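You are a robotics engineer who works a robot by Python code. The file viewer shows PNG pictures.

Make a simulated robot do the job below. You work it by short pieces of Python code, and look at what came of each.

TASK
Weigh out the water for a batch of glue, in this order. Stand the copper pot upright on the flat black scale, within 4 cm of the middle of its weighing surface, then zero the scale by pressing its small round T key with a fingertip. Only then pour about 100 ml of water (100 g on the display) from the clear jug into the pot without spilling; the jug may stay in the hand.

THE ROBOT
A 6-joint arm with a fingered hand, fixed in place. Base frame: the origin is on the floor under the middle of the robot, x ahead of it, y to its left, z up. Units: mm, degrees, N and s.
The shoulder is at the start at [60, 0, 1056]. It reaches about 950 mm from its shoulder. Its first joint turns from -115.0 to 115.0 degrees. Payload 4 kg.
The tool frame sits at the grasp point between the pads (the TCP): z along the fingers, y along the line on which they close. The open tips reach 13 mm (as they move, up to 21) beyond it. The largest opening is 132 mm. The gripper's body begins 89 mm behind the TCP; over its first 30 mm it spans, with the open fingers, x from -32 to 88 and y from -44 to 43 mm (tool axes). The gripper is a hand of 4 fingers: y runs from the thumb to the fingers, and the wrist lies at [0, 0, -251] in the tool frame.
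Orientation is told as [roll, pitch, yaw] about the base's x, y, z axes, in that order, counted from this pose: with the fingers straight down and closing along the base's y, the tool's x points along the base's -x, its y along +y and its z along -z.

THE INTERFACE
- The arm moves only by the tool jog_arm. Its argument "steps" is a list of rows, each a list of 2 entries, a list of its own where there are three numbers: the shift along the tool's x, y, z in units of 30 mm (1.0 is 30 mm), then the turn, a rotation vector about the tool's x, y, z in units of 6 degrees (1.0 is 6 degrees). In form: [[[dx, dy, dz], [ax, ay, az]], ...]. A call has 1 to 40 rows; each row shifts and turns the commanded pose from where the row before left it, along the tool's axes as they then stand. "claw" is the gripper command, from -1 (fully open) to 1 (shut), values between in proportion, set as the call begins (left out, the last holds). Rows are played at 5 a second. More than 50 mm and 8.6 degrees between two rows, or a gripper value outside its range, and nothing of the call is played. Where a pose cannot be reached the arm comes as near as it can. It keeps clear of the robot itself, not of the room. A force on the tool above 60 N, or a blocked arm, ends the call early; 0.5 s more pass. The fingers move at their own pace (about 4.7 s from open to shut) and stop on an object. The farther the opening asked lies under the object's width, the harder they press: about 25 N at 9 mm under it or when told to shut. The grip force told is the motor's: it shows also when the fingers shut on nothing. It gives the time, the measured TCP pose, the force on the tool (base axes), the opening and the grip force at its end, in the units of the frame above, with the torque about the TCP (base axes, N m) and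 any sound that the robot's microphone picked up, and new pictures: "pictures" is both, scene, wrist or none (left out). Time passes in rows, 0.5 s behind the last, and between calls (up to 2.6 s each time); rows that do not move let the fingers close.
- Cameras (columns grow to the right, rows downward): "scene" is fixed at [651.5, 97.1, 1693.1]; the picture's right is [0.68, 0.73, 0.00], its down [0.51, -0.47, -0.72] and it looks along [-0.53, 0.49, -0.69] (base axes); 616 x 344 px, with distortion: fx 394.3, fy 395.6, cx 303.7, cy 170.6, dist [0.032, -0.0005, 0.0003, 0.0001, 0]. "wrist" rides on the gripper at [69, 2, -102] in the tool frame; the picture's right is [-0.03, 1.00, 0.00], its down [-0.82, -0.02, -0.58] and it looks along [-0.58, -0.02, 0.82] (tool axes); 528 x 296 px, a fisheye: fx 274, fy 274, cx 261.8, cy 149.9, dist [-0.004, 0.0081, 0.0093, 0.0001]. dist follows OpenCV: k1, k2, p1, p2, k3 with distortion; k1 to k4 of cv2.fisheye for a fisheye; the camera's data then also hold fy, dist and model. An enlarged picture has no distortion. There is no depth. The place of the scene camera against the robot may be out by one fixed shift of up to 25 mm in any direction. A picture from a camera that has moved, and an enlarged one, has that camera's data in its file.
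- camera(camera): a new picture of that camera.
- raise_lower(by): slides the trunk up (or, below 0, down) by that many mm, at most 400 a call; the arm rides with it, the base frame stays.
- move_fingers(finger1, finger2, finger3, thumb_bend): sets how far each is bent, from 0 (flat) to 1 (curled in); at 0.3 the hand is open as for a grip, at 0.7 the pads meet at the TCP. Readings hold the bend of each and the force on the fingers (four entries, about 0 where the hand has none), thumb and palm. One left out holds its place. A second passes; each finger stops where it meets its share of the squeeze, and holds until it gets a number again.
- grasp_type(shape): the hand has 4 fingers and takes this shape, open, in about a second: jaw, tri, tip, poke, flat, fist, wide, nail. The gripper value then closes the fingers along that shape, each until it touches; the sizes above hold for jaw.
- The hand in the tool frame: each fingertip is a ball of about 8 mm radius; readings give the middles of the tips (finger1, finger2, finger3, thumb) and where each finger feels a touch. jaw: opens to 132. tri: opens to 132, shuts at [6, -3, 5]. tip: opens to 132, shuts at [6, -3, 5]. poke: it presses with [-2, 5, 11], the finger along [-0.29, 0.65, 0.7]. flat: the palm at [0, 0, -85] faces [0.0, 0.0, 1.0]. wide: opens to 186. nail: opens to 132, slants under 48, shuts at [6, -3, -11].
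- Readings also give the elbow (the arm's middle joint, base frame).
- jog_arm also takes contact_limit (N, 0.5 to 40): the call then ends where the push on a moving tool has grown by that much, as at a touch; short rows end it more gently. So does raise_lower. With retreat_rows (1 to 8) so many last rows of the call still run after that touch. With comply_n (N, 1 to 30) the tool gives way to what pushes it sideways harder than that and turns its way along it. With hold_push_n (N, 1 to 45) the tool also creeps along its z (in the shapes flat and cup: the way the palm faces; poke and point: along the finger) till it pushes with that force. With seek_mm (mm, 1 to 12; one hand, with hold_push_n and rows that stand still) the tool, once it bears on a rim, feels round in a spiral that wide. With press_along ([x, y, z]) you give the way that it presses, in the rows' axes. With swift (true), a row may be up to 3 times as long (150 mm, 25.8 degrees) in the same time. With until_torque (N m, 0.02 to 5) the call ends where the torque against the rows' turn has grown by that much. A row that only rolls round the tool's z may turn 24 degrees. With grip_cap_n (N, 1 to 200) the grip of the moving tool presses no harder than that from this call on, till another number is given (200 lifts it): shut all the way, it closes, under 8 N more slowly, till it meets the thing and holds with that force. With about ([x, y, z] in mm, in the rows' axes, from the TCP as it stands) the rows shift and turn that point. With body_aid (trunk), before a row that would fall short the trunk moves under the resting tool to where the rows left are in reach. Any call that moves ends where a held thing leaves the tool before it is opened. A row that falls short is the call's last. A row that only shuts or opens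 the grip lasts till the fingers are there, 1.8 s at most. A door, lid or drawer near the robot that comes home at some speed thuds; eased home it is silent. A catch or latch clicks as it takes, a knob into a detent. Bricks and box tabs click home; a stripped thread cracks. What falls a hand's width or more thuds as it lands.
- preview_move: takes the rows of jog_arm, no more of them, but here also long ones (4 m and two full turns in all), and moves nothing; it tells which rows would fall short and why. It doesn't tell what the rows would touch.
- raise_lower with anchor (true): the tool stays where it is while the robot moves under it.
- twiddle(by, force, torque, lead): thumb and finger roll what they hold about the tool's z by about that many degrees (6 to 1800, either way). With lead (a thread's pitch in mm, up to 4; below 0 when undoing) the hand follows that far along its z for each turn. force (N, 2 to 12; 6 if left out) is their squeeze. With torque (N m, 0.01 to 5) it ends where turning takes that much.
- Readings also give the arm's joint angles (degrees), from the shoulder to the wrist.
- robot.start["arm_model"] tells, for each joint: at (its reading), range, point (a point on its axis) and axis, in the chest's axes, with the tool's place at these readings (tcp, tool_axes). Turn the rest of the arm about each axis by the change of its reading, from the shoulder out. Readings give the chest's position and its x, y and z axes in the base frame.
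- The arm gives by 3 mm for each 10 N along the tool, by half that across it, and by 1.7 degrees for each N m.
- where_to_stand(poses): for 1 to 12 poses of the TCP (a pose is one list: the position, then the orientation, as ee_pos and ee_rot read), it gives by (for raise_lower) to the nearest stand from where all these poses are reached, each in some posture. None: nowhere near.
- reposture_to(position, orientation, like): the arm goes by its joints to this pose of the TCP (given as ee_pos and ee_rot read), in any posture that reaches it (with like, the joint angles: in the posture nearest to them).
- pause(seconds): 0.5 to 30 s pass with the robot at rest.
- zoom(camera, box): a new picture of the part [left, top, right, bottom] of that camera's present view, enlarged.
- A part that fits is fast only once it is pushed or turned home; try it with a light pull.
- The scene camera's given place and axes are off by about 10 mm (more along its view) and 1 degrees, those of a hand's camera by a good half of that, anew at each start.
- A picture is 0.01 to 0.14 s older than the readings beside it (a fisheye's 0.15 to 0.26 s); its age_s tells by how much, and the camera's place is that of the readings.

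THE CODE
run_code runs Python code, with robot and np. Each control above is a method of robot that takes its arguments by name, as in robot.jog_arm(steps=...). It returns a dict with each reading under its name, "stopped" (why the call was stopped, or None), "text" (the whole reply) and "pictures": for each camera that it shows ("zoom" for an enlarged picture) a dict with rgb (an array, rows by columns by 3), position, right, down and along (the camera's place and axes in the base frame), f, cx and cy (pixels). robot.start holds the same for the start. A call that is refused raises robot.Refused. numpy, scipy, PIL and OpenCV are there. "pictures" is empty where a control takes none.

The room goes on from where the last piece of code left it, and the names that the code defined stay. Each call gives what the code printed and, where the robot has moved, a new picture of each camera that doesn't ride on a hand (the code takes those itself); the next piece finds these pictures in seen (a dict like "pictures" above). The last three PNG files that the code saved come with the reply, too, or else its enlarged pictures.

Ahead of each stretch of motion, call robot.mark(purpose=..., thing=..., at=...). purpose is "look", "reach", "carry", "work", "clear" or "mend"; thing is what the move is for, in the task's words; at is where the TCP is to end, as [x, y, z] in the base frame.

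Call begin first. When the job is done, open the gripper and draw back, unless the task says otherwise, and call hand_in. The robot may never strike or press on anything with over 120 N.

Request:
begin()

```text
The code runs in /workdir/runs/start0.
time: 0.0
ee_pos: [15.5, 388.9, 1239.1]
ee_rot: [0.0, -0.1, 0.1]
ft_force: [0.0, -0.6, -0.2]
ft_torque: [-0.01, -0.03, 0.02]
opening: 132.1
finger_force: 0.1
shape: jaw
bend: [0.3, 0.3, 0.3, 0.3]
finger forces: [0.1, 0.1, 0.1, 0.1, 0.0, 0.0]
fingertips: [[18.6, 74.1, 5.1], [-17.5, 74.3, 4.6], [-17.9, -74.0, 5.0], [18.5, -73.9, 5.1]]
joint angles: [-96.4, 8.4, 0.0, 78.4, 0.0, 93.2, 6.4]
elbow: [47.8, 90.3, 1440.1]
trunk travel left (down, up): [-763.0, 227.0]
chest position: [-0.5, 0.0, 1055.6]
chest axes: [[1.0, 0.0004, 0.0], [-0.0004, 1.0, 0.0], [0.0, 0.0, 1.0]]
at 0 s; pictures: scene
```

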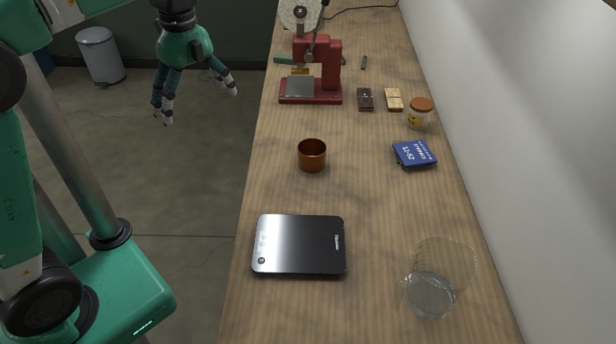

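```python
from PIL import Image
s=robot.start
for k,v in s.items():
    if k not in('pictures','text'): print(k,v)
for k,p in s['pictures'].items():
    print(k,{a:b for a,b in p.items() if a!='rgb'})
def save(p,n,sc=1):
    im=Image.fromarray(np.asarray(p['rgb']).astype(np.uint8))
    if sc!=1: im=im.resize((int(im.width*sc),int(im.height*sc)),Image.LANCZOS)
    im.save(n)
Z={}
for n,b in dict(scale=[235,195,365,295],pot=[272,125,352,185],jug=[380,222,500,332]).items():
    r=robot.zoom(camera='scene',box=b); p=r['pictures']['zoom']; Z[n]=p; save(p,n+'.png'); print(n,p['rgb'].shape,{a:b for a,b in p.items() if a!='rgb'})
```

```text
stopped None
time 0.0
ee_pos [15.5, 388.9, 1239.1]
ee_rot [0.0, -0.1, 0.1]
ft_force [0.0, -0.6, -0.2]
ft_torque [-0.01, -0.03, 0.02]
opening 132.1
finger_force 0.1
shape jaw
bend [0.3, 0.3, 0.3, 0.3]
finger forces [0.1, 0.1, 0.1, 0.1, 0.0, 0.0]
fingertips [[18.6, 74.1, 5.1], [-17.5, 74.3, 4.6], [-17.9, -74.0, 5.0], [18.5, -73.9, 5.1]]
joint angles [-96.4, 8.4, 0.0, 78.4, 0.0, 93.2, 6.4]
elbow [47.8, 90.3, 1440.1]
trunk travel left (down, up) [-763.0, 227.0]
chest position [-0.5, 0.0, 1055.6]
chest axes [[1.0, 0.0004, 0.0], [-0.0004, 1.0, 0.0], [0.0, 0.0, 1.0]]
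arm_model {'at': [-96.45, 8.38, 0.0, 78.41, 0.0, 93.21, 6.42], 'range': [[-112.0, 112.0], [-18.0, 155.0], [0.0, 0.0], [2.0, 147.0], [-164.0, 164.0], [-115.0, 115.0], [-172.0, 172.0]], 'point': [[60.0, 0.0, -100.0], [60.0, 0.0, 0.0], [58.1, 16.9, 115.7], [49.5, 93.1, 380.2], [38.9, 186.3, 422.8], [16.1, 388.8, 434.3], [16.1, 388.8, 364.3]], 'axis': [[0.0, 0.0, -1.0], [-0.9937, -0.1123, 0.0], [0.0, 0.0, 0.0], [-0.9937, -0.1123, 0.0], [-0.1121, 0.9921, 0.0561], [-0.9937, -0.1123, 0.0], [0.0, 0.0001, -1.0]], 'slides': [False, False, False, False, False, False, False], 'tcp': [16.1, 388.8, 182.9], 'tool_axes': [[-1.0, -0.0005, 0.0], [-0.0005, 1.0, 0.0001], [0.0, 0.0001, -1.0]]}
scene {'position': array([ 651.5,   97.1, 1693.1]), 'right': array([0.6808, 0.7325, 0.    ]), 'down': array([ 0.5086, -0.4727, -0.7196]), 'along': array([-0.5271,  0.4899, -0.6944]), 'f': 394.3, 'cx': 303.7, 'cy': 170.6, 'fy': 395.6, 'dist': array([ 0.032 , -0.0005,  0.0003,  0.0001,  0.    ]), 'model': 'radial', 'age_s': 0.028}
wrist {'position': array([ -53.6,  390.6, 1340.6]), 'right': array([ 2.440e-02,  9.997e-01, -2.000e-04]), 'down': array([ 0.816 , -0.0198,  0.5777]), 'along': array([ 0.5776, -0.0143, -0.8162]), 'f': 274.0, 'cx': 261.8, 'cy': 149.9, 'fy': 274.0, 'dist': array([-0.004 ,  0.0081,  0.0093,  0.0001]), 'model': 'fisheye', 'age_s': 0.201}
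scale (346, 616, 3) {'position': array([ 651.5,   97.1, 1693.1]), 'right': array([0.6808, 0.7325, 0.    ]), 'down': array([ 0.5086, -0.4727, -0.7196]), 'along': array([-0.5271,  0.4899, -0.6944]), 'f': 1376.0, 'cx': 320.8, 'cy': -84.8, 'age_s': 0.028}
pot (346, 616, 3) {'position': array([ 651.5,   97.1, 1693.1]), 'right': array([0.6808, 0.7325, 0.    ]), 'down': array([ 0.5086, -0.4727, -0.7196]), 'along': array([-0.5271,  0.4899, -0.6944]), 'f': 2282.8, 'cx': 260.0, 'cy': 263.1, 'age_s': 0.028}
jug (346, 616, 3) {'position': array([ 651.5,   97.1, 1693.1]), 'right': array([0.6808, 0.7325, 0.    ]), 'down': array([ 0.5086, -0.4727, -0.7196]), 'along': array([-0.5271,  0.4899, -0.6944]), 'f': 1253.3, 'cx': -121.9, 'cy': -161.5, 'age_s': 0.028}
at 0 s; pictures: scale.png, pot.png, jug.png
```

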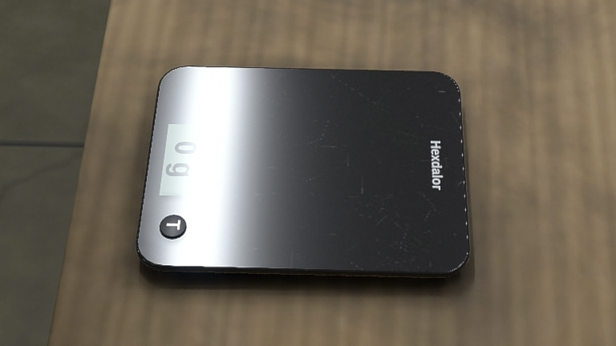

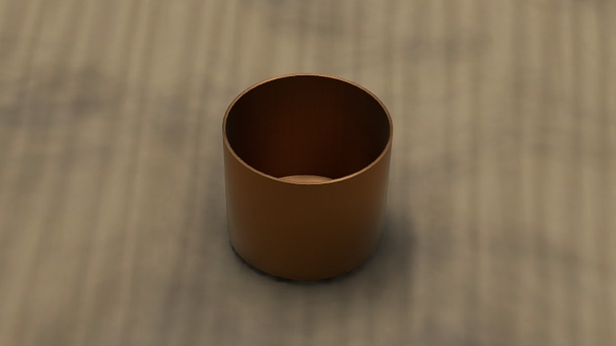

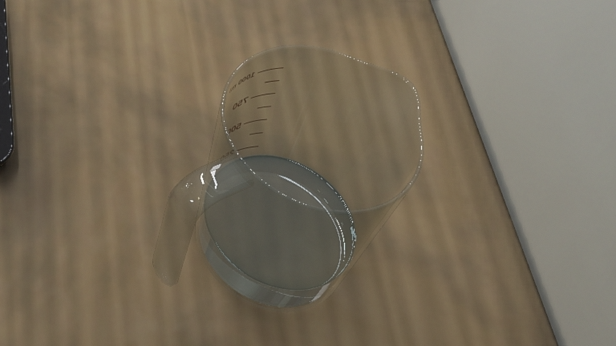

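```python
r=robot.camera(camera='wrist'); W0=r['pictures']['wrist']; save(W0,'w0.png',2)
r=robot.camera(camera='scene'); S0=r['pictures']['scene']; save(S0,'s0.png',2)
r=robot.zoom(camera='scene',box=[385,230,490,325]); p=r['pictures']['zoom']; Z['jug2']=p; save(p,'jug2.png',2);print({a:b for a,b in p.items() if a!='rgb'})
```

```text
{'position': array([ 651.5,   97.1, 1693.1]), 'right': array([0.6808, 0.7325, 0.    ]), 'down': array([ 0.5086, -0.4727, -0.7196]), 'along': array([-0.5271,  0.4899, -0.6944]), 'f': 1451.0, 'cx': -180.8, 'cy': -216.2, 'age_s': 0.028}
at 0 s; pictures: w0.png, s0.png, jug2.png
```

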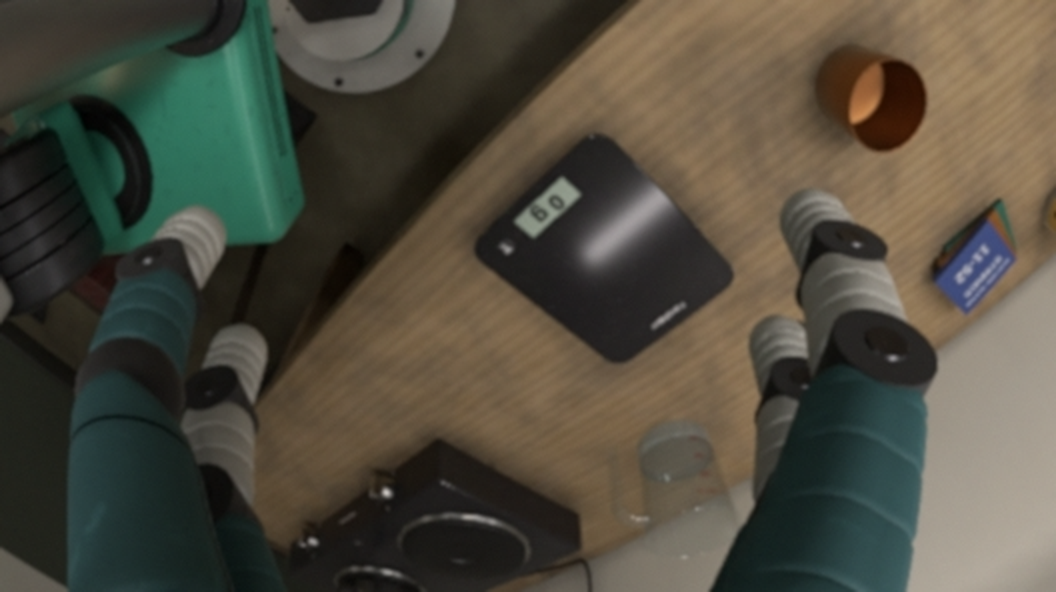

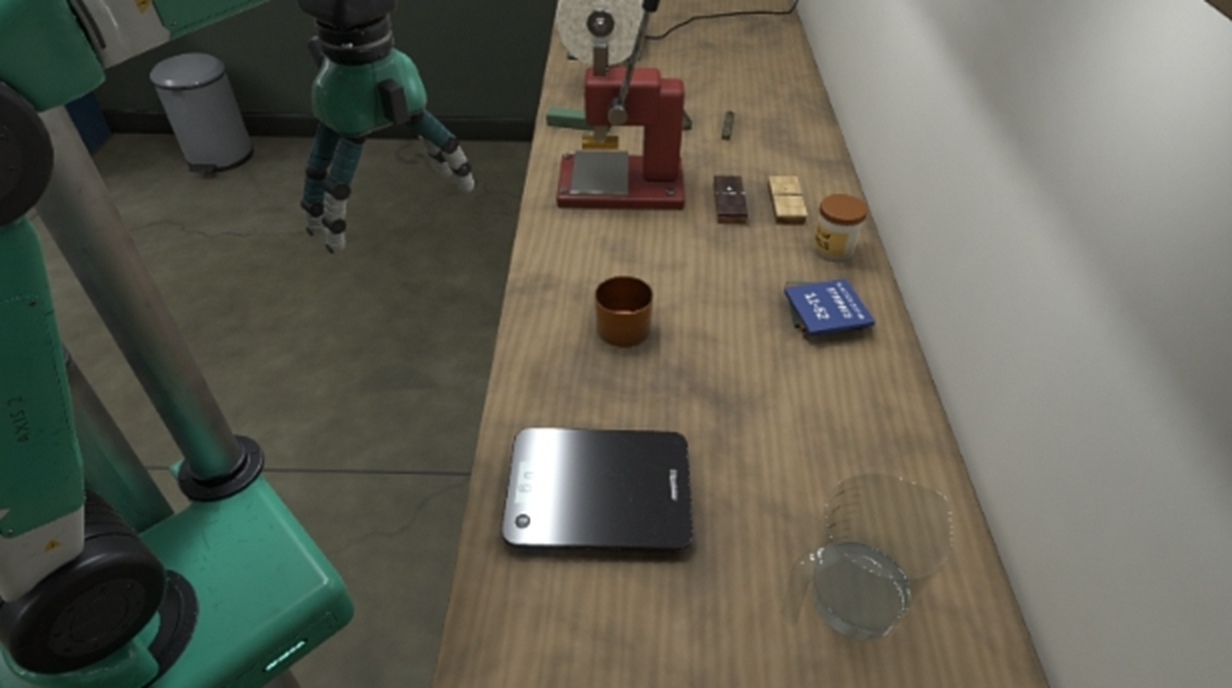

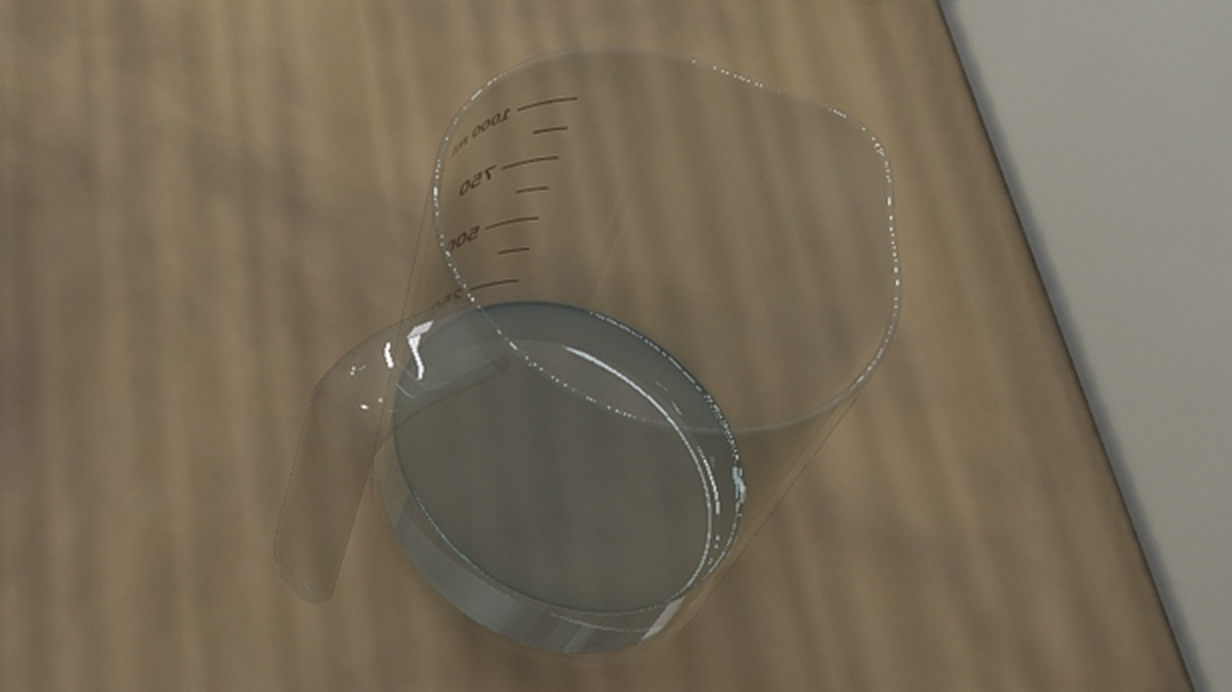

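```python
import cv2
from scipy.spatial.transform import Rotation as Rot
from scipy.optimize import least_squares
def camR(p): return np.array([p['right'],p['down'],p['along']],float).T
def Kmat(p): return np.array([[p['f'],0,p['cx']],[0,p.get('fy',p['f']),p['cy']],[0,0,1.]])
def ray(p,uv):
    uv=np.array(uv,float).reshape(-1,1,2); K=Kmat(p)
    if p.get('model')=='fisheye': n=cv2.fisheye.undistortPoints(uv,K,np.array(p['dist'],float))
    elif 'dist' in p and p['dist'] is not None: n=cv2.undistortPoints(uv,K,np.array(p['dist'],float))
    else: n=(uv-[p['cx'],p['cy']])/p['f']
    n=n.reshape(-1,2); d=np.c_[n,np.ones(len(n))]@camR(p).T
    d/=np.linalg.norm(d,axis=1)[:,None]
    return d[0] if len(d)==1 else d
def proj(p,P):
    P=np.array(P,float).reshape(-1,3); c=(P-p['position'])@camR(p); K=Kmat(p)
    if p.get('model')=='fisheye':
        r=np.hypot(c[:,0],c[:,1]); th=np.arctan2(r,c[:,2]); k=p['dist']
        td=th*(1+k[0]*th**2+k[1]*th**4+k[2]*th**6+k[3]*th**8)
        return np.c_[p['f']*td*c[:,0]/r+p['cx'],p['fy']*td*c[:,1]/r+p['cy']]
    if 'dist' in p and p['dist'] is not None:
        return cv2.projectPoints(c,np.zeros(3),np.zeros(3),K,np.array(p['dist'],float))[0].reshape(-1,2)
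    return c[:,:2]/c[:,2:]*p['f']+[p['cx'],p['cy']]
def onz(p,uv,z):
    d=ray(p,uv); o=np.array(p['position'],float)
    if d.ndim==1: return o+d*(z-o[2])/d[2]
    return o+d*((z-o[2])/d[:,2])[:,None]
def tri(obs):
    A=np.zeros((3,3));b=np.zeros(3)
    for p,uv in obs:
        d=ray(p,uv);M=np.eye(3)-np.outer(d,d);A+=M;b+=M@p['position']
    X=np.linalg.solve(A,b)
    return X,[float(np.linalg.norm(np.cross(X-p['position'],ray(p,uv)))) for p,uv in obs]
np.set_printoptions(precision=1,suppress=True)
for n,b in dict(wscale=[225,55,380,190],wpot=[395,12,475,85],wjug=[285,195,395,295]).items():
    r=robot.zoom(camera='wrist',box=b); p=r['pictures']['zoom']; Z[n]=p; save(p,n+'.png',2); print(n,p['rgb'].shape,{a:b for a,b in p.items() if a!='rgb'})
```

```text
wscale (528, 528, 3) {'position': array([ -53.6,  390.6, 1340.6]), 'right': array([ 0.,  1., -0.]), 'down': array([ 0.8, -0. ,  0.6]), 'along': array([ 0.6, -0. , -0.8]), 'f': 848.0, 'cx': 119.4, 'cy': 360.9, 'age_s': 0.201}
wpot (528, 528, 3) {'position': array([ -53.6,  390.6, 1340.6]), 'right': array([ 0.,  1., -0.]), 'down': array([ 0.8, -0. ,  0.6]), 'along': array([ 0.6, -0. , -0.8]), 'f': 941.1, 'cx': -508.3, 'cy': 722.5, 'age_s': 0.201}
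wjug (528, 528, 3) {'position': array([ -53.6,  390.6, 1340.6]), 'right': array([ 0.,  1., -0.]), 'down': array([ 0.8, -0. ,  0.6]), 'along': array([ 0.6, -0. , -0.8]), 'f': 1045.3, 'cx': -89.7, 'cy': -159.5, 'age_s': 0.201}
at 0 s; pictures: wscale.png, wpot.png, wjug.png
```

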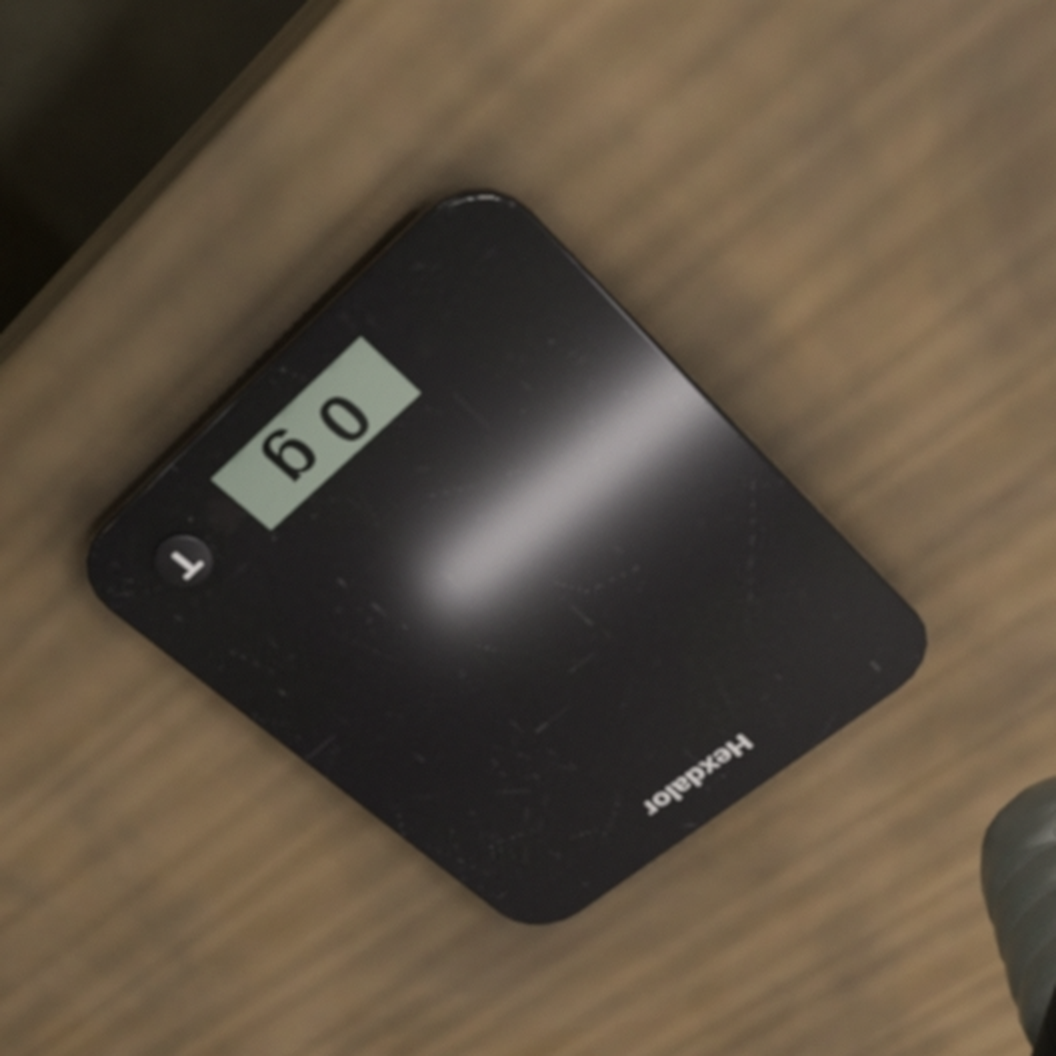

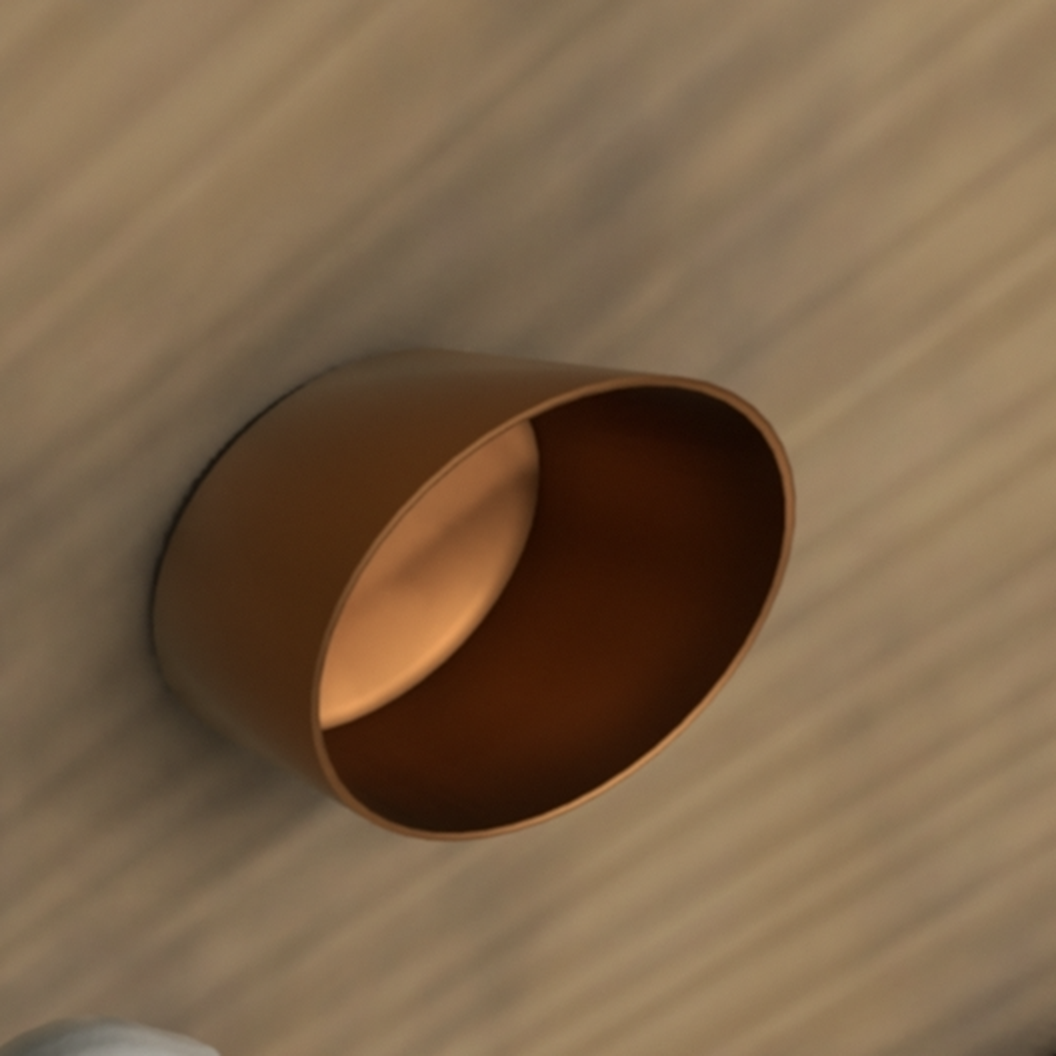

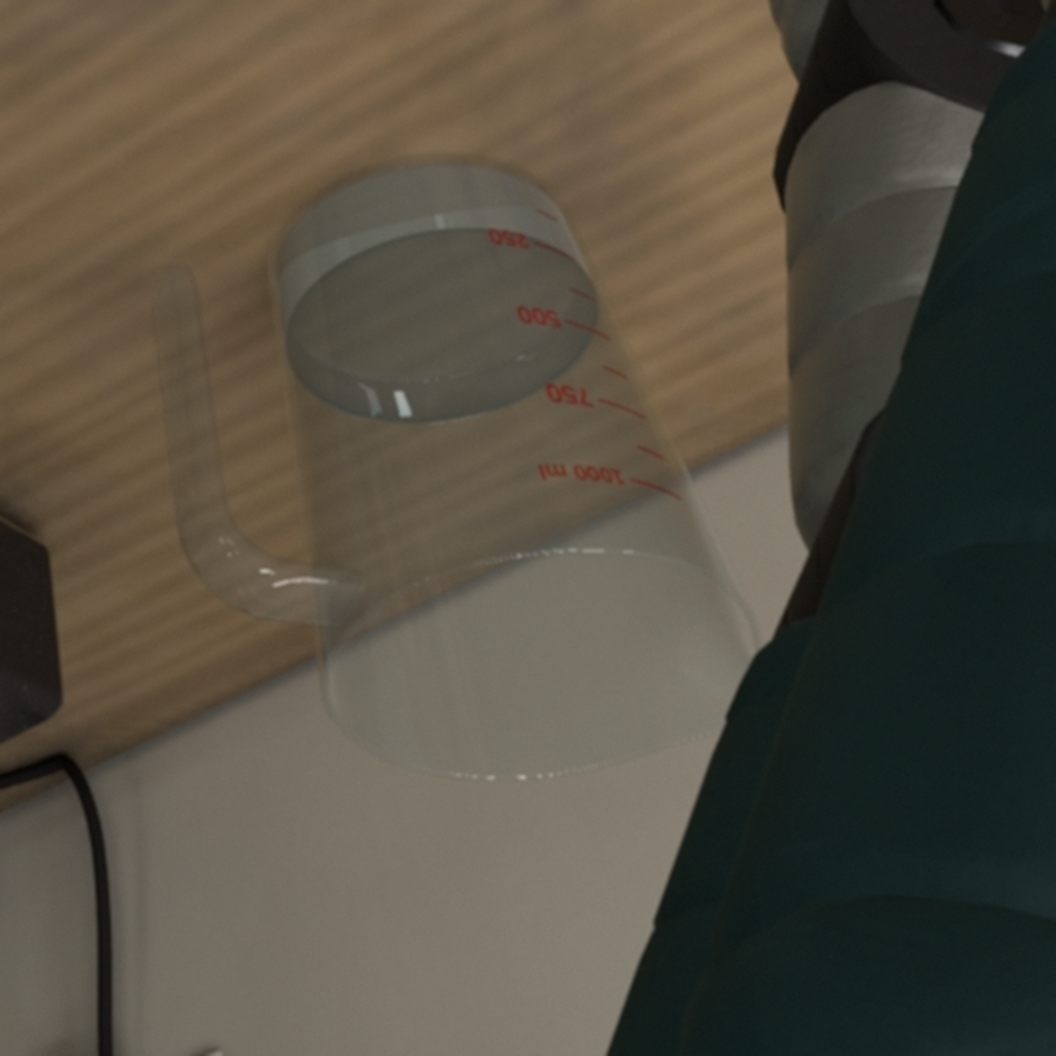

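```python
for n,b in dict(hand=[140,60,250,135],scale2=[245,208,352,282]).items():
    r=robot.zoom(camera='scene',box=b); p=r['pictures']['zoom']; Z[n]=p; save(p,n+'.png',2)
save(Z['pot'],'pot2.png',2)
def h(uv): return (np.array(uv,float)+.5)/2-.5
print(tri([(Z['scale'],(172.5,225)),(Z['wscale'],h((185,563)))]))
print(tri([(Z['scale'],(435,143)),(Z['wscale'],h((742,744)))]))
print(tri([(Z['scale'],(167,123.5)),(Z['wscale'],h((361,337)))]))
print(tri([(Z['scale'],(159,196)),(Z['wscale'],h((211,480)))]))
print(tri([(Z['jug2'],h((517,110))),(Z['wjug'],h((631,480)))]))
print(tri([(Z['jug2'],h((485,229))),(Z['wjug'],h((567,321)))]))
```

```text
(array([201. , 373.2, 901.5]), [5.446942071396157, 5.44694207139607])
(array([274.5, 551. , 899. ]), [6.368334209685453, 6.36833420968553])
(array([131.4, 424.1, 900.4]), [4.974825406955112, 4.974825406955003])
(array([175. , 381.8, 899. ]), [5.456887532038331, 5.456887532038354])
(array([ 463.8,  606.9, 1002.5]), [7.631452825417209, 7.631452825417024])
(array([466.9, 605.9, 947. ]), [7.485408747424132, 7.48540874742405])
at 0 s; pictures: hand.png, scale2.png, pot2.png
```

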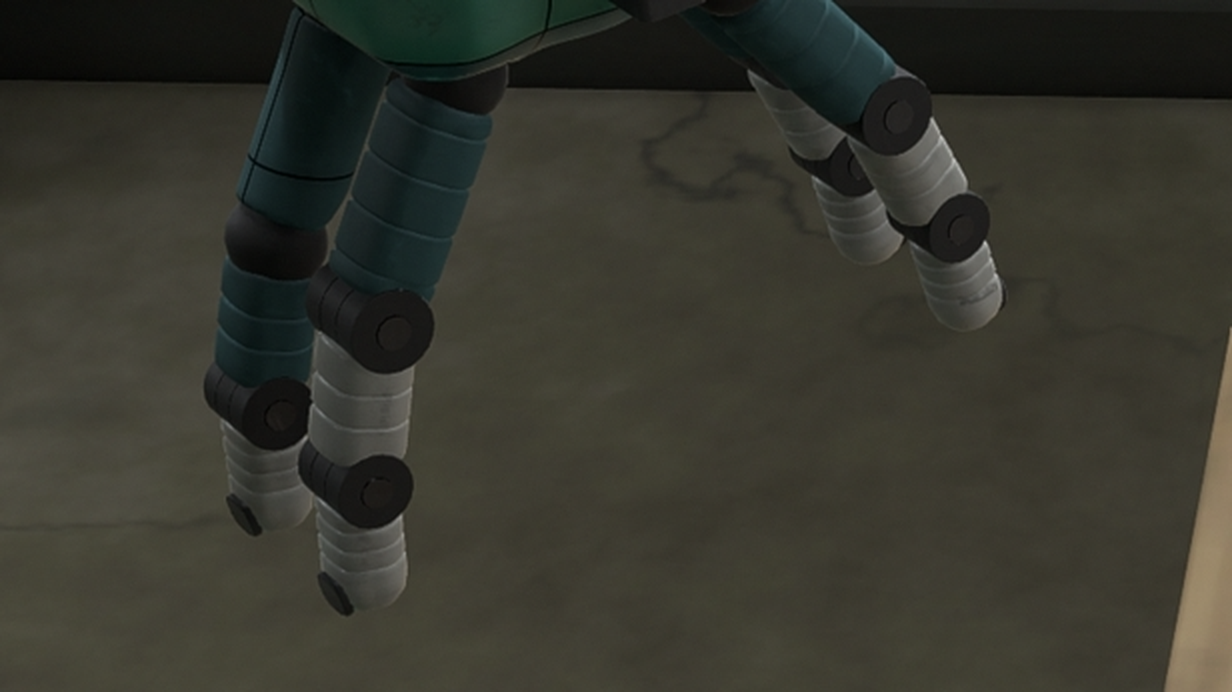

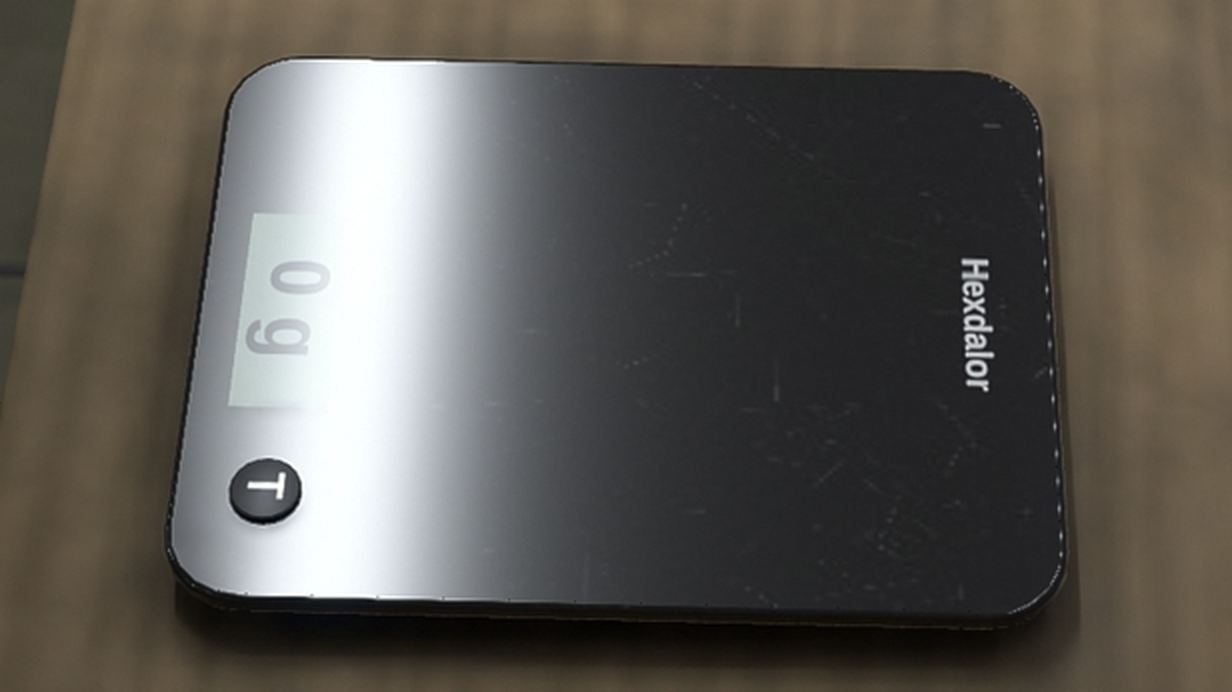

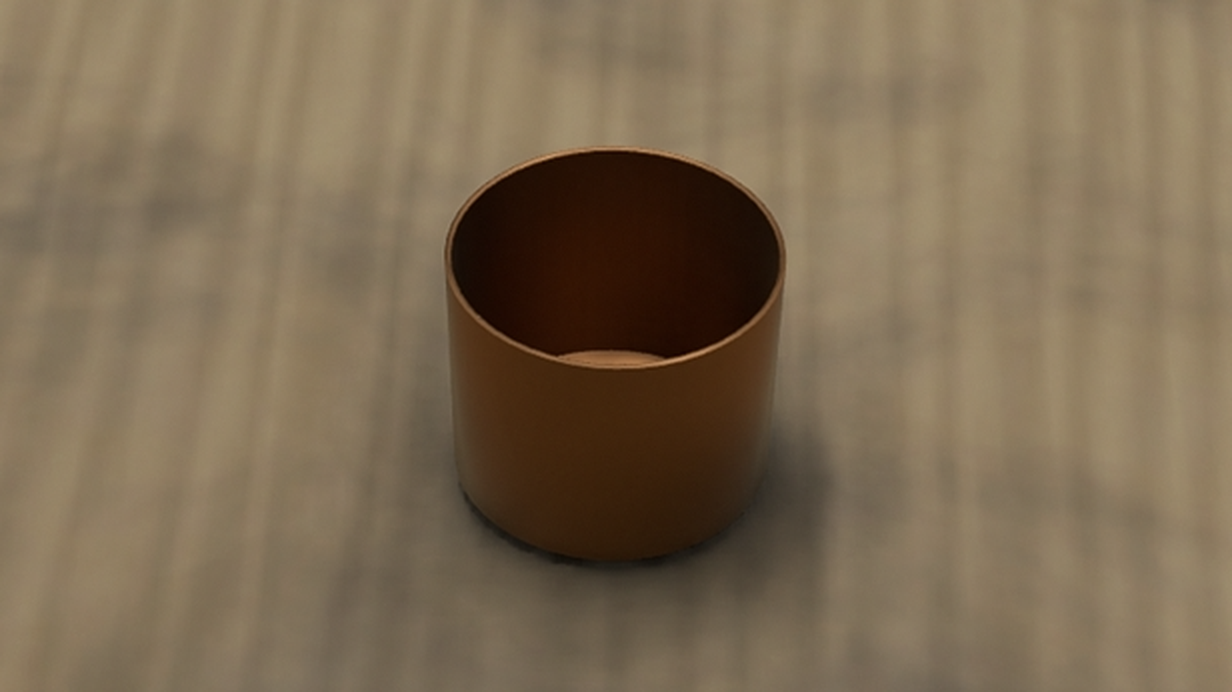

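```python
R0=np.diag([-1.,1,-1])
def rpy2R(r): return Rot.from_euler('xyz',r,degrees=True).as_matrix()@R0
def R2rpy(R): return Rot.from_matrix(R@R0).as_euler('xyz',degrees=True)
P0=np.array(s['ee_pos']);RR0=rpy2R(s['ee_rot'])
tips0=P0+np.array(s['fingertips'])@RR0.T
from PIL import ImageDraw
def draw(p,n,pts=(),lines=(),sc=2,pj=None):
    pj=pj or proj
    im=Image.fromarray(np.asarray(p['rgb']).astype(np.uint8)); im=im.resize((im.width*sc,im.height*sc),Image.LANCZOS); d=ImageDraw.Draw(im)
    if len(pts):
        for u,v in (pj(p,pts)+.5)*sc-.5: d.line([u-5,v,u+5,v],fill='red'); d.line([u,v-5,u,v+5],fill='red')
    for L in lines:
        q=(pj(p,L)+.5)*sc-.5; d.line([tuple(a) for a in q],fill='lime')
    if n: im.save(n)
    return im
def ball(p,c,r):
    d=c-p['position'];d/=np.linalg.norm(d);a=np.cross(d,[0.1,0.2,1]);a/=np.linalg.norm(a);b=np.cross(d,a);t=np.linspace(0,2*np.pi,40)
    return c+r*(np.outer(np.cos(t),a)+np.outer(np.sin(t),b))
for n,b in dict(wl=[55,95,155,200],wr=[360,88,460,195]).items():
    r=robot.zoom(camera='wrist',box=b); p=r['pictures']['zoom']; Z[n]=p; draw(p,n+'.png',tips0,[ball(p,c,8) for c in tips0])
p=Z['hand'];draw(p,'hand.png',tips0,[ball(p,c,8) for c in tips0]);
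print((proj(p,tips0)+.5)*2-.5)
```

```text
[[848.9 258.4]
 [940.9 319.8]
 [347.8 596.7]
 [262.  519.8]]
at 0 s; pictures: wl.png, wr.png, hand.png
```

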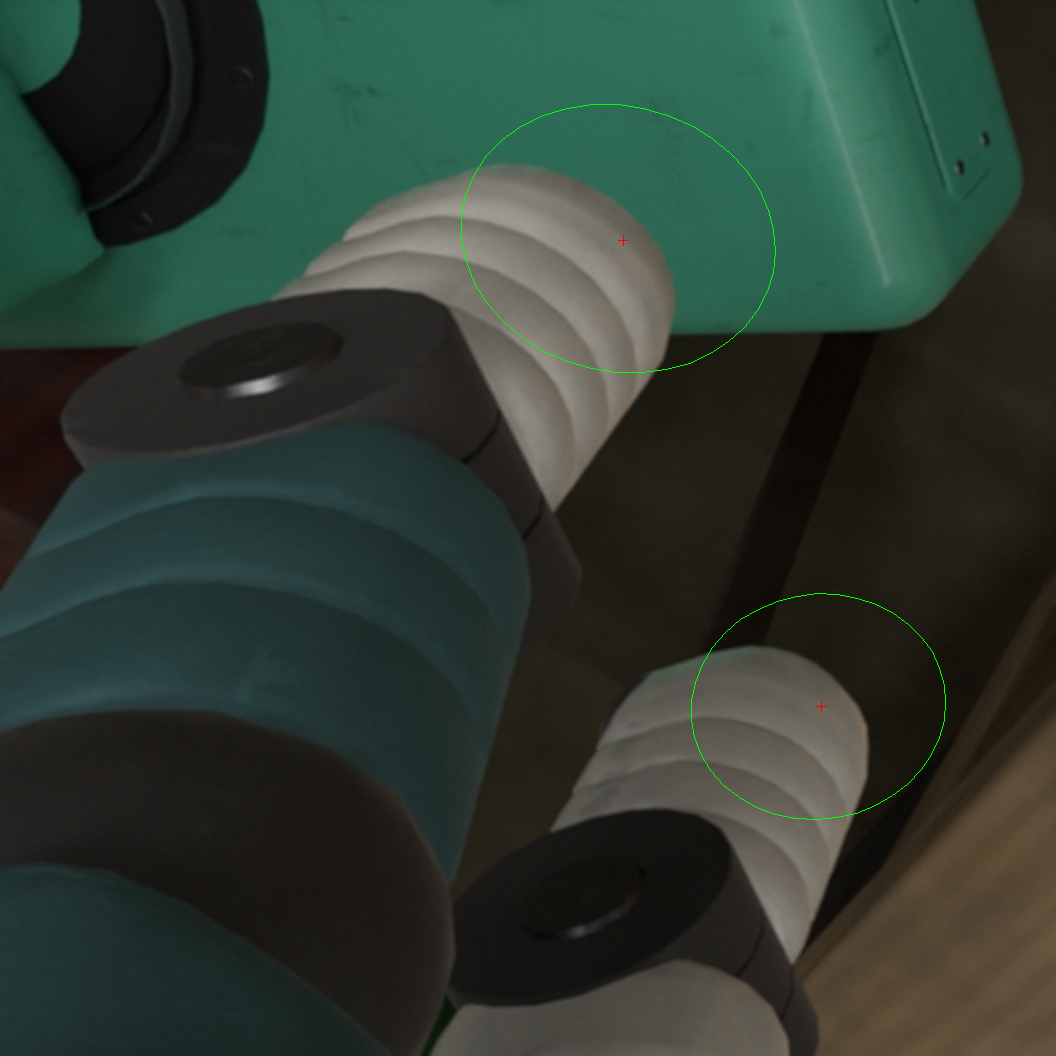

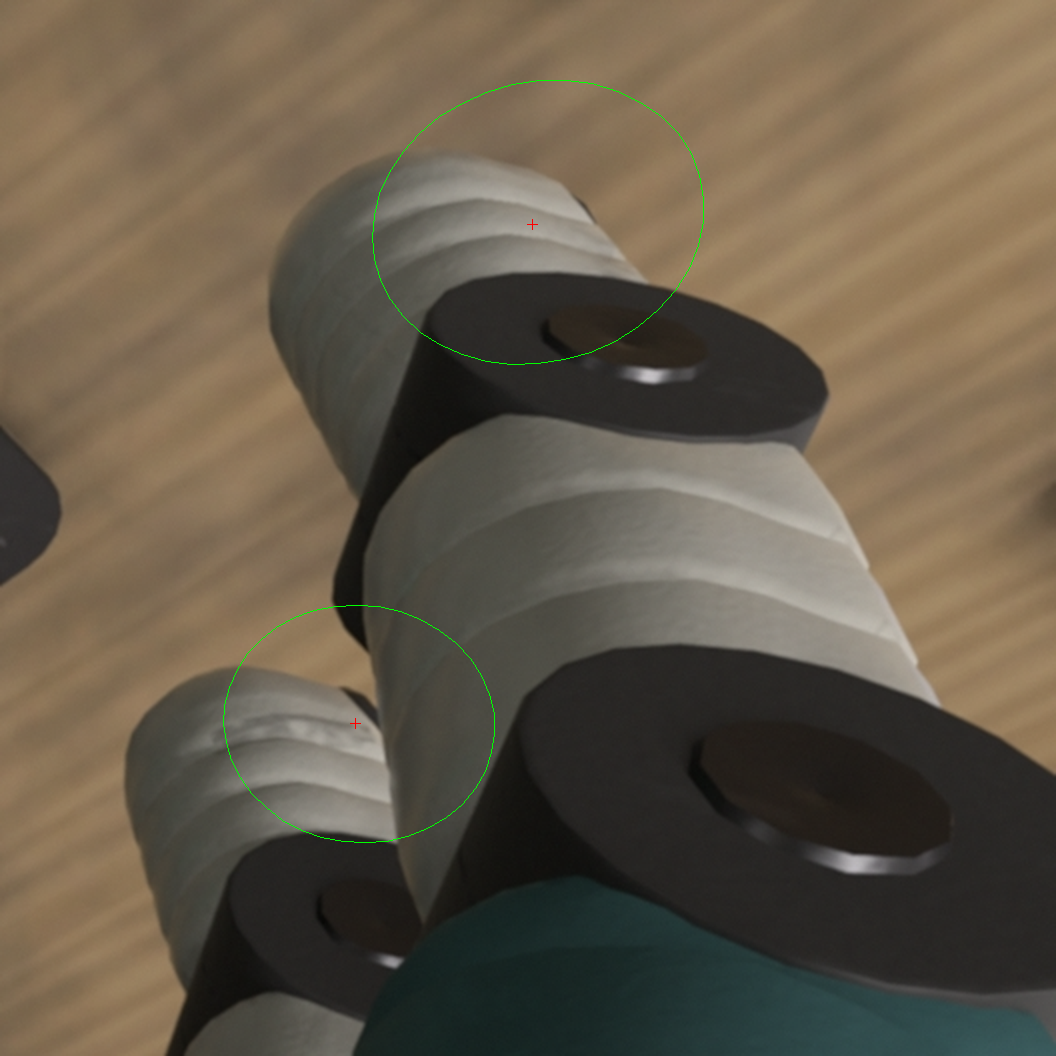

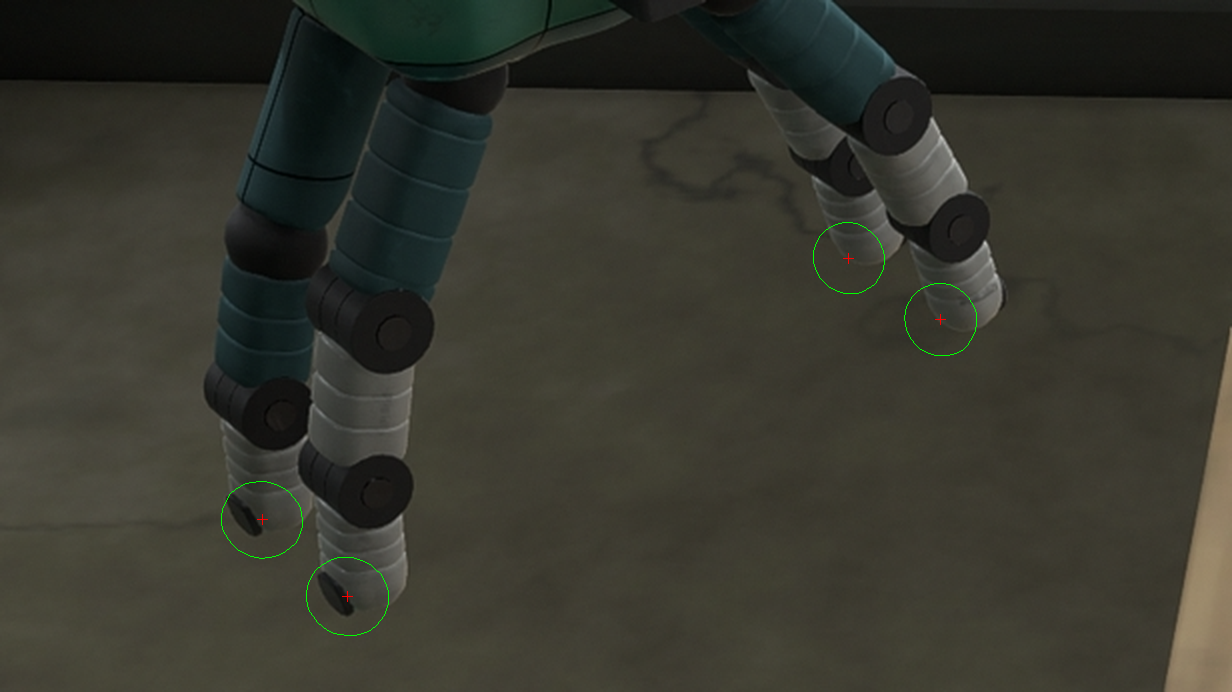

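```python
for k in Z: Z[k]['cam']='wrist' if k.startswith('w') else 'scene'
W0['cam']='wrist';S0['cam']='scene'
CAL={'scene':np.zeros(6),'wrist':np.zeros(6)}
def cor(p,cal=None):
    c=(cal or CAL)[p['cam']]; R=camR(p); q=dict(p); q['position']=np.array(p['position'])+R@c[:3]
    R2=R@Rot.from_rotvec(np.radians(c[3:])).as_matrix(); q['right'],q['down'],q['along']=R2.T
    return q
known=[('hand',tips0[0],(866,228),.7),('hand',tips0[1],(963,293),.7),('hand',tips0[2],(363,568),.7),('hand',tips0[3],(271,490),.7),
 ('wl',tips0[3],(522,301),.5),('wl',tips0[2],(743,759),.5),('wr',tips0[0],(429,296),.5),('wr',tips0[1],(257,785),.5)]
pts={'T':[('scale2',(265,488)),('wscale',(186,564))],
 'H':[('scale2',(975,259)),('wscale',(747,740))],
 'd1':[('scale2',(254,213)),('wscale',(361,336))],
 'd2':[('scale2',(228,406)),('wscale',(210,480))],
 'sc':[('scale2',(992,126)),('wscale',(875,666))],
 'j1000':[('jug2',(517,110)),('wjug',(631,480))],
 'j750':[('jug2',(501,168)),('wjug',(599,401))],
 'j500':[('jug2',(485,229)),('wjug',(567,321))]}
circ={'rim':[('pot',[(445,258),(786,260),(615,146),(620,370),(500,180),(730,177),(500,335),(730,341)]),
   ('wpot',[(795,500),(312,715),(660,376),(450,841),(500,426),(400,512),(700,714),(600,794)])]}
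def BA(verbose=True):
    names=list(pts);cn=list(circ)
    x0=[CAL['scene'],CAL['wrist']]+[tri([(cor(Z[k]),h(uv)) for k,uv in pts[n]])[0] for n in names]
    for n in cn: x0.append(np.r_[tri([(cor(Z[k]),h(np.mean(uv,0))) for k,uv in circ[n]])[0],40])
    x0=np.concatenate(x0)
    def res(x):
        cal={'scene':x[:6],'wrist':x[6:12]};C={}
        def g(k):
            if k not in C:C[k]=cor(Z[k],cal)
            return C[k]
        r=[x[:3]/15,x[3:6]/1.,x[6:9]/5,x[9:12]/.6]
        for k,X,uv,sg in known: r.append(np.cross(X-g(k)['position'],ray(g(k),h(uv)))/sg)
        for i,n in enumerate(names):
            X=x[12+3*i:15+3*i]
            for k,uv in pts[n]: r.append(np.cross(X-g(k)['position'],ray(g(k),h(uv)))/.7)
        o=12+3*len(names)
        for i,n in enumerate(cn):
            c=x[o+4*i:o+4*i+4]
            for k,uv in circ[n]:
                Q=onz(g(k),h(uv),c[2]); r.append((np.linalg.norm(Q[:,:2]-c[:2],axis=1)-c[3])/1.*np.sqrt(8/len(uv)))
        return np.concatenate(r)
    so=least_squares(res,x0);x=so.x
    CAL['scene']=x[:6];CAL['wrist']=x[6:12]
    sd=np.sqrt(np.diag(np.linalg.inv(so.jac.T@so.jac)))
    out={n:x[12+3*i:15+3*i] for i,n in enumerate(names)};o=12+3*len(names)
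    out.update({n:x[o+4*i:o+4*i+4] for i,n in enumerate(cn)})
    if verbose:
        print('cost',so.cost,len(so.fun),{k:np.round(v,2).tolist() for k,v in CAL.items()},sd[:15])
        for n in out: print(n,out[n])
    return out
O=BA()
```

```text
cost 5.078397221870617 100 {'scene': [-9.29, 7.47, 12.07, 0.23, 0.17, 0.05], 'wrist': [5.47, -4.58, -0.34, -0.29, 0.21, -0.16]} [5.5 4.6 3.9 0.3 0.4 0.3 0.9 1.  0.5 0.4 0.3 0.2 2.5 1.8 3. ]
T [198.3 375.2 898.8]
H [268.6 553.9 897.1]
d1 [128.6 426.5 896.3]
d2 [171.8 383.7 896.7]
sc [241.  589.6 896.6]
j1000 [ 457.   607.7 1000.7]
j750 [458.4 607.1 974.6]
j500 [460.2 606.7 945.9]
rim [ 31.5 697.9 949.   42. ]
at 0 s; pictures: none, as the robot has not moved
```

```python
def C(k): return cor(Z[k])
rim=O['rim']
for z in (872,876,880,884):
    print(z,[round(np.linalg.norm(onz(C(k),h(uv),z)[:2]-rim[:2]),1) for k,uv in [('pot',(612,561)),('pot',(500,530)),('pot',(720,531)),('wpot',(153,600)),('wpot',(220,455)),('wpot',(300,387))]])
zs=896.6
E={'far':[(320,58),(950,70)],'near':[(250,598),(980,616)],'l':[(226,120),(167,530)],'r':[(1042,140),(1066,550)]}
for k,v in E.items(): print(k,onz(C('scale2'),h(v),zs))
for z in (878,):
    print('wall',onz(cor(S0),h([(797,15),(880,245),(1045,680)]),z)); print('edge',onz(cor(S0),h([(556,10),(500,330),(435,680)]),z))
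    print('hotplate',onz(cor(W0),h([(440,438),(580,515),(310,522)]),z))
    print('box',onz(cor(S0),h([(800,335),(872,325)]),z+10),'jar',onz(cor(S0),h([(835,250)]),z),'press',onz(cor(S0),h([(558,207),(685,209)]),z))
jr_s=[(434,190),(443,140),(476,95),(530,63),(610,49),(695,61),(447,252),(470,298),(513,347),(560,383),(625,412),(720,431),(800,420),(858,382),(890,335)]
jr_sp=[(755,82),(835,111),(880,150),(890,200),(897,283)]
jr_w=[(520,556),(590,550),(630,552),(700,572),(430,578),(322,690),(360,745),(455,775),(520,777),(590,768)]
for z in (1020,1030,1040,1050):
    for k,u in(('jug2',jr_s),('wjug',jr_w)):
        Q=onz(C(k),h(u),z)[:,:2]; so=least_squares(lambda c:np.linalg.norm(Q-c[:2],axis=1)-c[2],np.r_[Q.mean(0),50]); print(z,k,so.x,np.std(so.fun).round(2))
```

```text
872 [np.float64(29.0), np.float64(33.9), np.float64(32.6), np.float64(35.1), np.float64(34.7), np.float64(36.1)]
876 [np.float64(33.1), np.float64(36.3), np.float64(34.9), np.float64(37.1), np.float64(37.0), np.float64(37.7)]
880 [np.float64(37.2), np.float64(38.9), np.float64(37.5), np.float64(39.1), np.float64(39.3), np.float64(39.3)]
884 [np.float64(41.3), np.float64(41.8), np.float64(40.4), np.float64(41.2), np.float64(41.6), np.float64(41.1)]
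far [[ 99.6 472.7 896.6]
 [219.8 595.5 896.6]]
near [[218.8 353.7 896.6]
 [341.9 478.4 896.6]]
l [[ 99.1 440.5 896.6]
 [190.1 350.7 896.6]]
r [[253.4 596.  896.6]
 [343.6 507.  896.6]]
wall [[-517.9 1840.1  878. ]
 [ 172.2 1158.7  878. ]
 [ 689.8  652.   878. ]]
edge [[-964.1 1411.8  878. ]
 [ -96.2  564.5  878. ]
 [ 272.6  200.9  878. ]]
hotplate [[490.4 275.9 878. ]
 [684.1 468.7 878. ]
 [730.6  14.3 878. ]]
box [[220.6 873.  888. ]
 [279.8 968.1 888. ]] jar [ 128.9 1092.5  878. ] press [[-282.   836.5  878. ]
 [-123.3  997.8  878. ]]
1020 jug2 [510.9 589.3  59.3] 0.3
1020 wjug [518.7 587.6  59.9] 0.37
1030 jug2 [512.9 581.7  58.4] 0.29
1030 wjug [500.6 581.6  58. ] 0.35
1040 jug2 [514.9 574.2  57.5] 0.29
1040 wjug [482.5 575.6  56.1] 0.34
1050 jug2 [516.9 566.7  56.6] 0.28
1050 wjug [464.4 569.5  54.2] 0.33
at 0 s; pictures: none, as the robot has not moved
```

```python
circ['jrim']=[('jug2',jr_s),('wjug',jr_w)]
circ['water']=[('jug2',[(530,302),(600,314),(680,362),(730,430),(744,490),(720,560),(660,603),(580,612),(480,570),(415,492),(393,410),(430,332)]),('wjug',[(286,335),(310,392),(410,423),(510,402),(575,355),(597,300),(560,245),(470,228),(370,250),(310,290)])]
O=BA()
jc=O['jrim']
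sp=onz(C('jug2'),h(jr_sp+[(860,124),(872,137),(886,165)]),jc[2])
for q in sp: d=q[:2]-jc[:2]; print(q,np.linalg.norm(d).round(1),np.degrees(np.arctan2(d[1],d[0])).round(1))
for a,b in [((305,585),(173,268)),((350,420),(205,545)),((490,340),(355,598))]:
    X,e=tri([(C('jug2'),h(a)),(C('wjug'),h(b))]); d=X[:2]-jc[:2]; print('handle',X,np.round(e,1),np.linalg.norm(d).round(1),np.degrees(np.arctan2(d[1],d[0])).round(1))
AM=s['arm_model']
def FK(q,chest=np.array([-0.5,0,1055.6]),allp=False):
    R=np.eye(3);t=np.zeros(3);ps=[]
    for i in range(7):
        ax=np.array(AM['axis'][i]);p=np.array(AM['point'][i]);ps.append(R@p+t+chest)
        if not ax.any(): continue
        Ri=Rot.from_rotvec(ax/np.linalg.norm(ax)*np.radians(q[i]-AM['at'][i])).as_matrix()
        t=t+R@(p-Ri@p);R=R@Ri
    P=R@np.array(AM['tcp'])+t+chest;RR=R@np.array(AM['tool_axes']).T
    return (P,RR,np.array(ps)) if allp else (P,RR)
def IK(P,R,q0,chest=np.array([-0.5,0,1055.6])):
    idx=[0,1,3,4,5,6]
    def f(x):
        q=np.zeros(7);q[idx]=x;p,r=FK(q,chest);return np.r_[p-P,200*Rot.from_matrix(r@R.T).as_rotvec()]
    so=least_squares(f,np.array(q0)[idx]);q=np.zeros(7);q[idx]=so.x
    return q,round(float(np.linalg.norm(so.fun)),1)
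def ori(az,down):
    a,d=np.radians([az,down]);z=np.array([np.cos(a)*np.cos(d),np.sin(a)*np.cos(d),-np.sin(d)]);x=np.array([np.cos(a)*np.sin(d),np.sin(a)*np.sin(d),np.cos(d)])
    return np.array([x,np.cross(z,x),z]).T
q=np.array([-90,30,0,70,0,60,90.])
for P,R in [([31.5,698,920],ori(92,60)),([228,483,935],ori(71,60)),([506,566,960],ori(75,0)),([506,566,960],ori(75,15))]:
    print(IK(np.array(P),R,q))
```

```text
cost 9.996120440542166 147 {'scene': [-11.59, 7.97, 12.44, 0.29, 0.33, -0.01], 'wrist': [5.01, -4.53, -0.37, -0.27, 0.36, -0.13]} [4.9 3.9 3.8 0.3 0.3 0.2 0.8 0.5 0.5 0.2 0.2 0.2 1.7 1.5 2.3]
T [198.2 376.1 898.8]
H [268.4 554.9 897.3]
d1 [128.5 427.4 896.4]
d2 [171.7 384.6 896.7]
sc [240.9 590.7 896.7]
j1000 [ 456.7  608.5 1001. ]
j750 [458.2 608.  974.8]
j500 [460.  607.7 946. ]
rim [ 31.2 699.2 949.1  42.1]
jrim [ 511.4  586.5 1024.2   59.1]
water [511.3 587.4 909.7  49.7]
[ 502.5  646.7 1024.2] 60.8 98.5
[ 522.6  654.1 1024.2] 68.5 80.6
[ 537.7  651.5 1024.2] 70.1 68.0
[ 547.8  638.9 1024.2] 63.8 55.3
[ 562.2  617.1 1024.2] 59.2 31.0
[ 529.6  655.2 1024.2] 71.1 75.2
[ 534.   653.8 1024.2] 70.9 71.4
[ 541.3  648.3 1024.2] 68.6 64.2
handle [484.2 499.6 905.7] [0.5 0.5] 91.1 -107.4
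handle [ 483.8  494.4 1001.7] [0.2 0.2] 96.2 -106.7
handle [ 496.6  535.8 1010.1] [0.8 0.8] 52.9 -106.3
(array([-92.4,  47.5,   0. ,  80.2,  -0.5,  22.3,  90.8]), 0.0)
(array([-70.7,  25.4,   0. , 124. ,  12.8,   0.7,  77. ]), 0.0)
(array([-40.3,  59. ,   0. ,  99.1, -36.8, -72.1, 102.9]), 0.0)
(array([-40.8,  51.5,   0. ,  99.4, -43.5, -52. , 110.3]), 0.0)
at 0 s; pictures: none, as the robot has not moved
```

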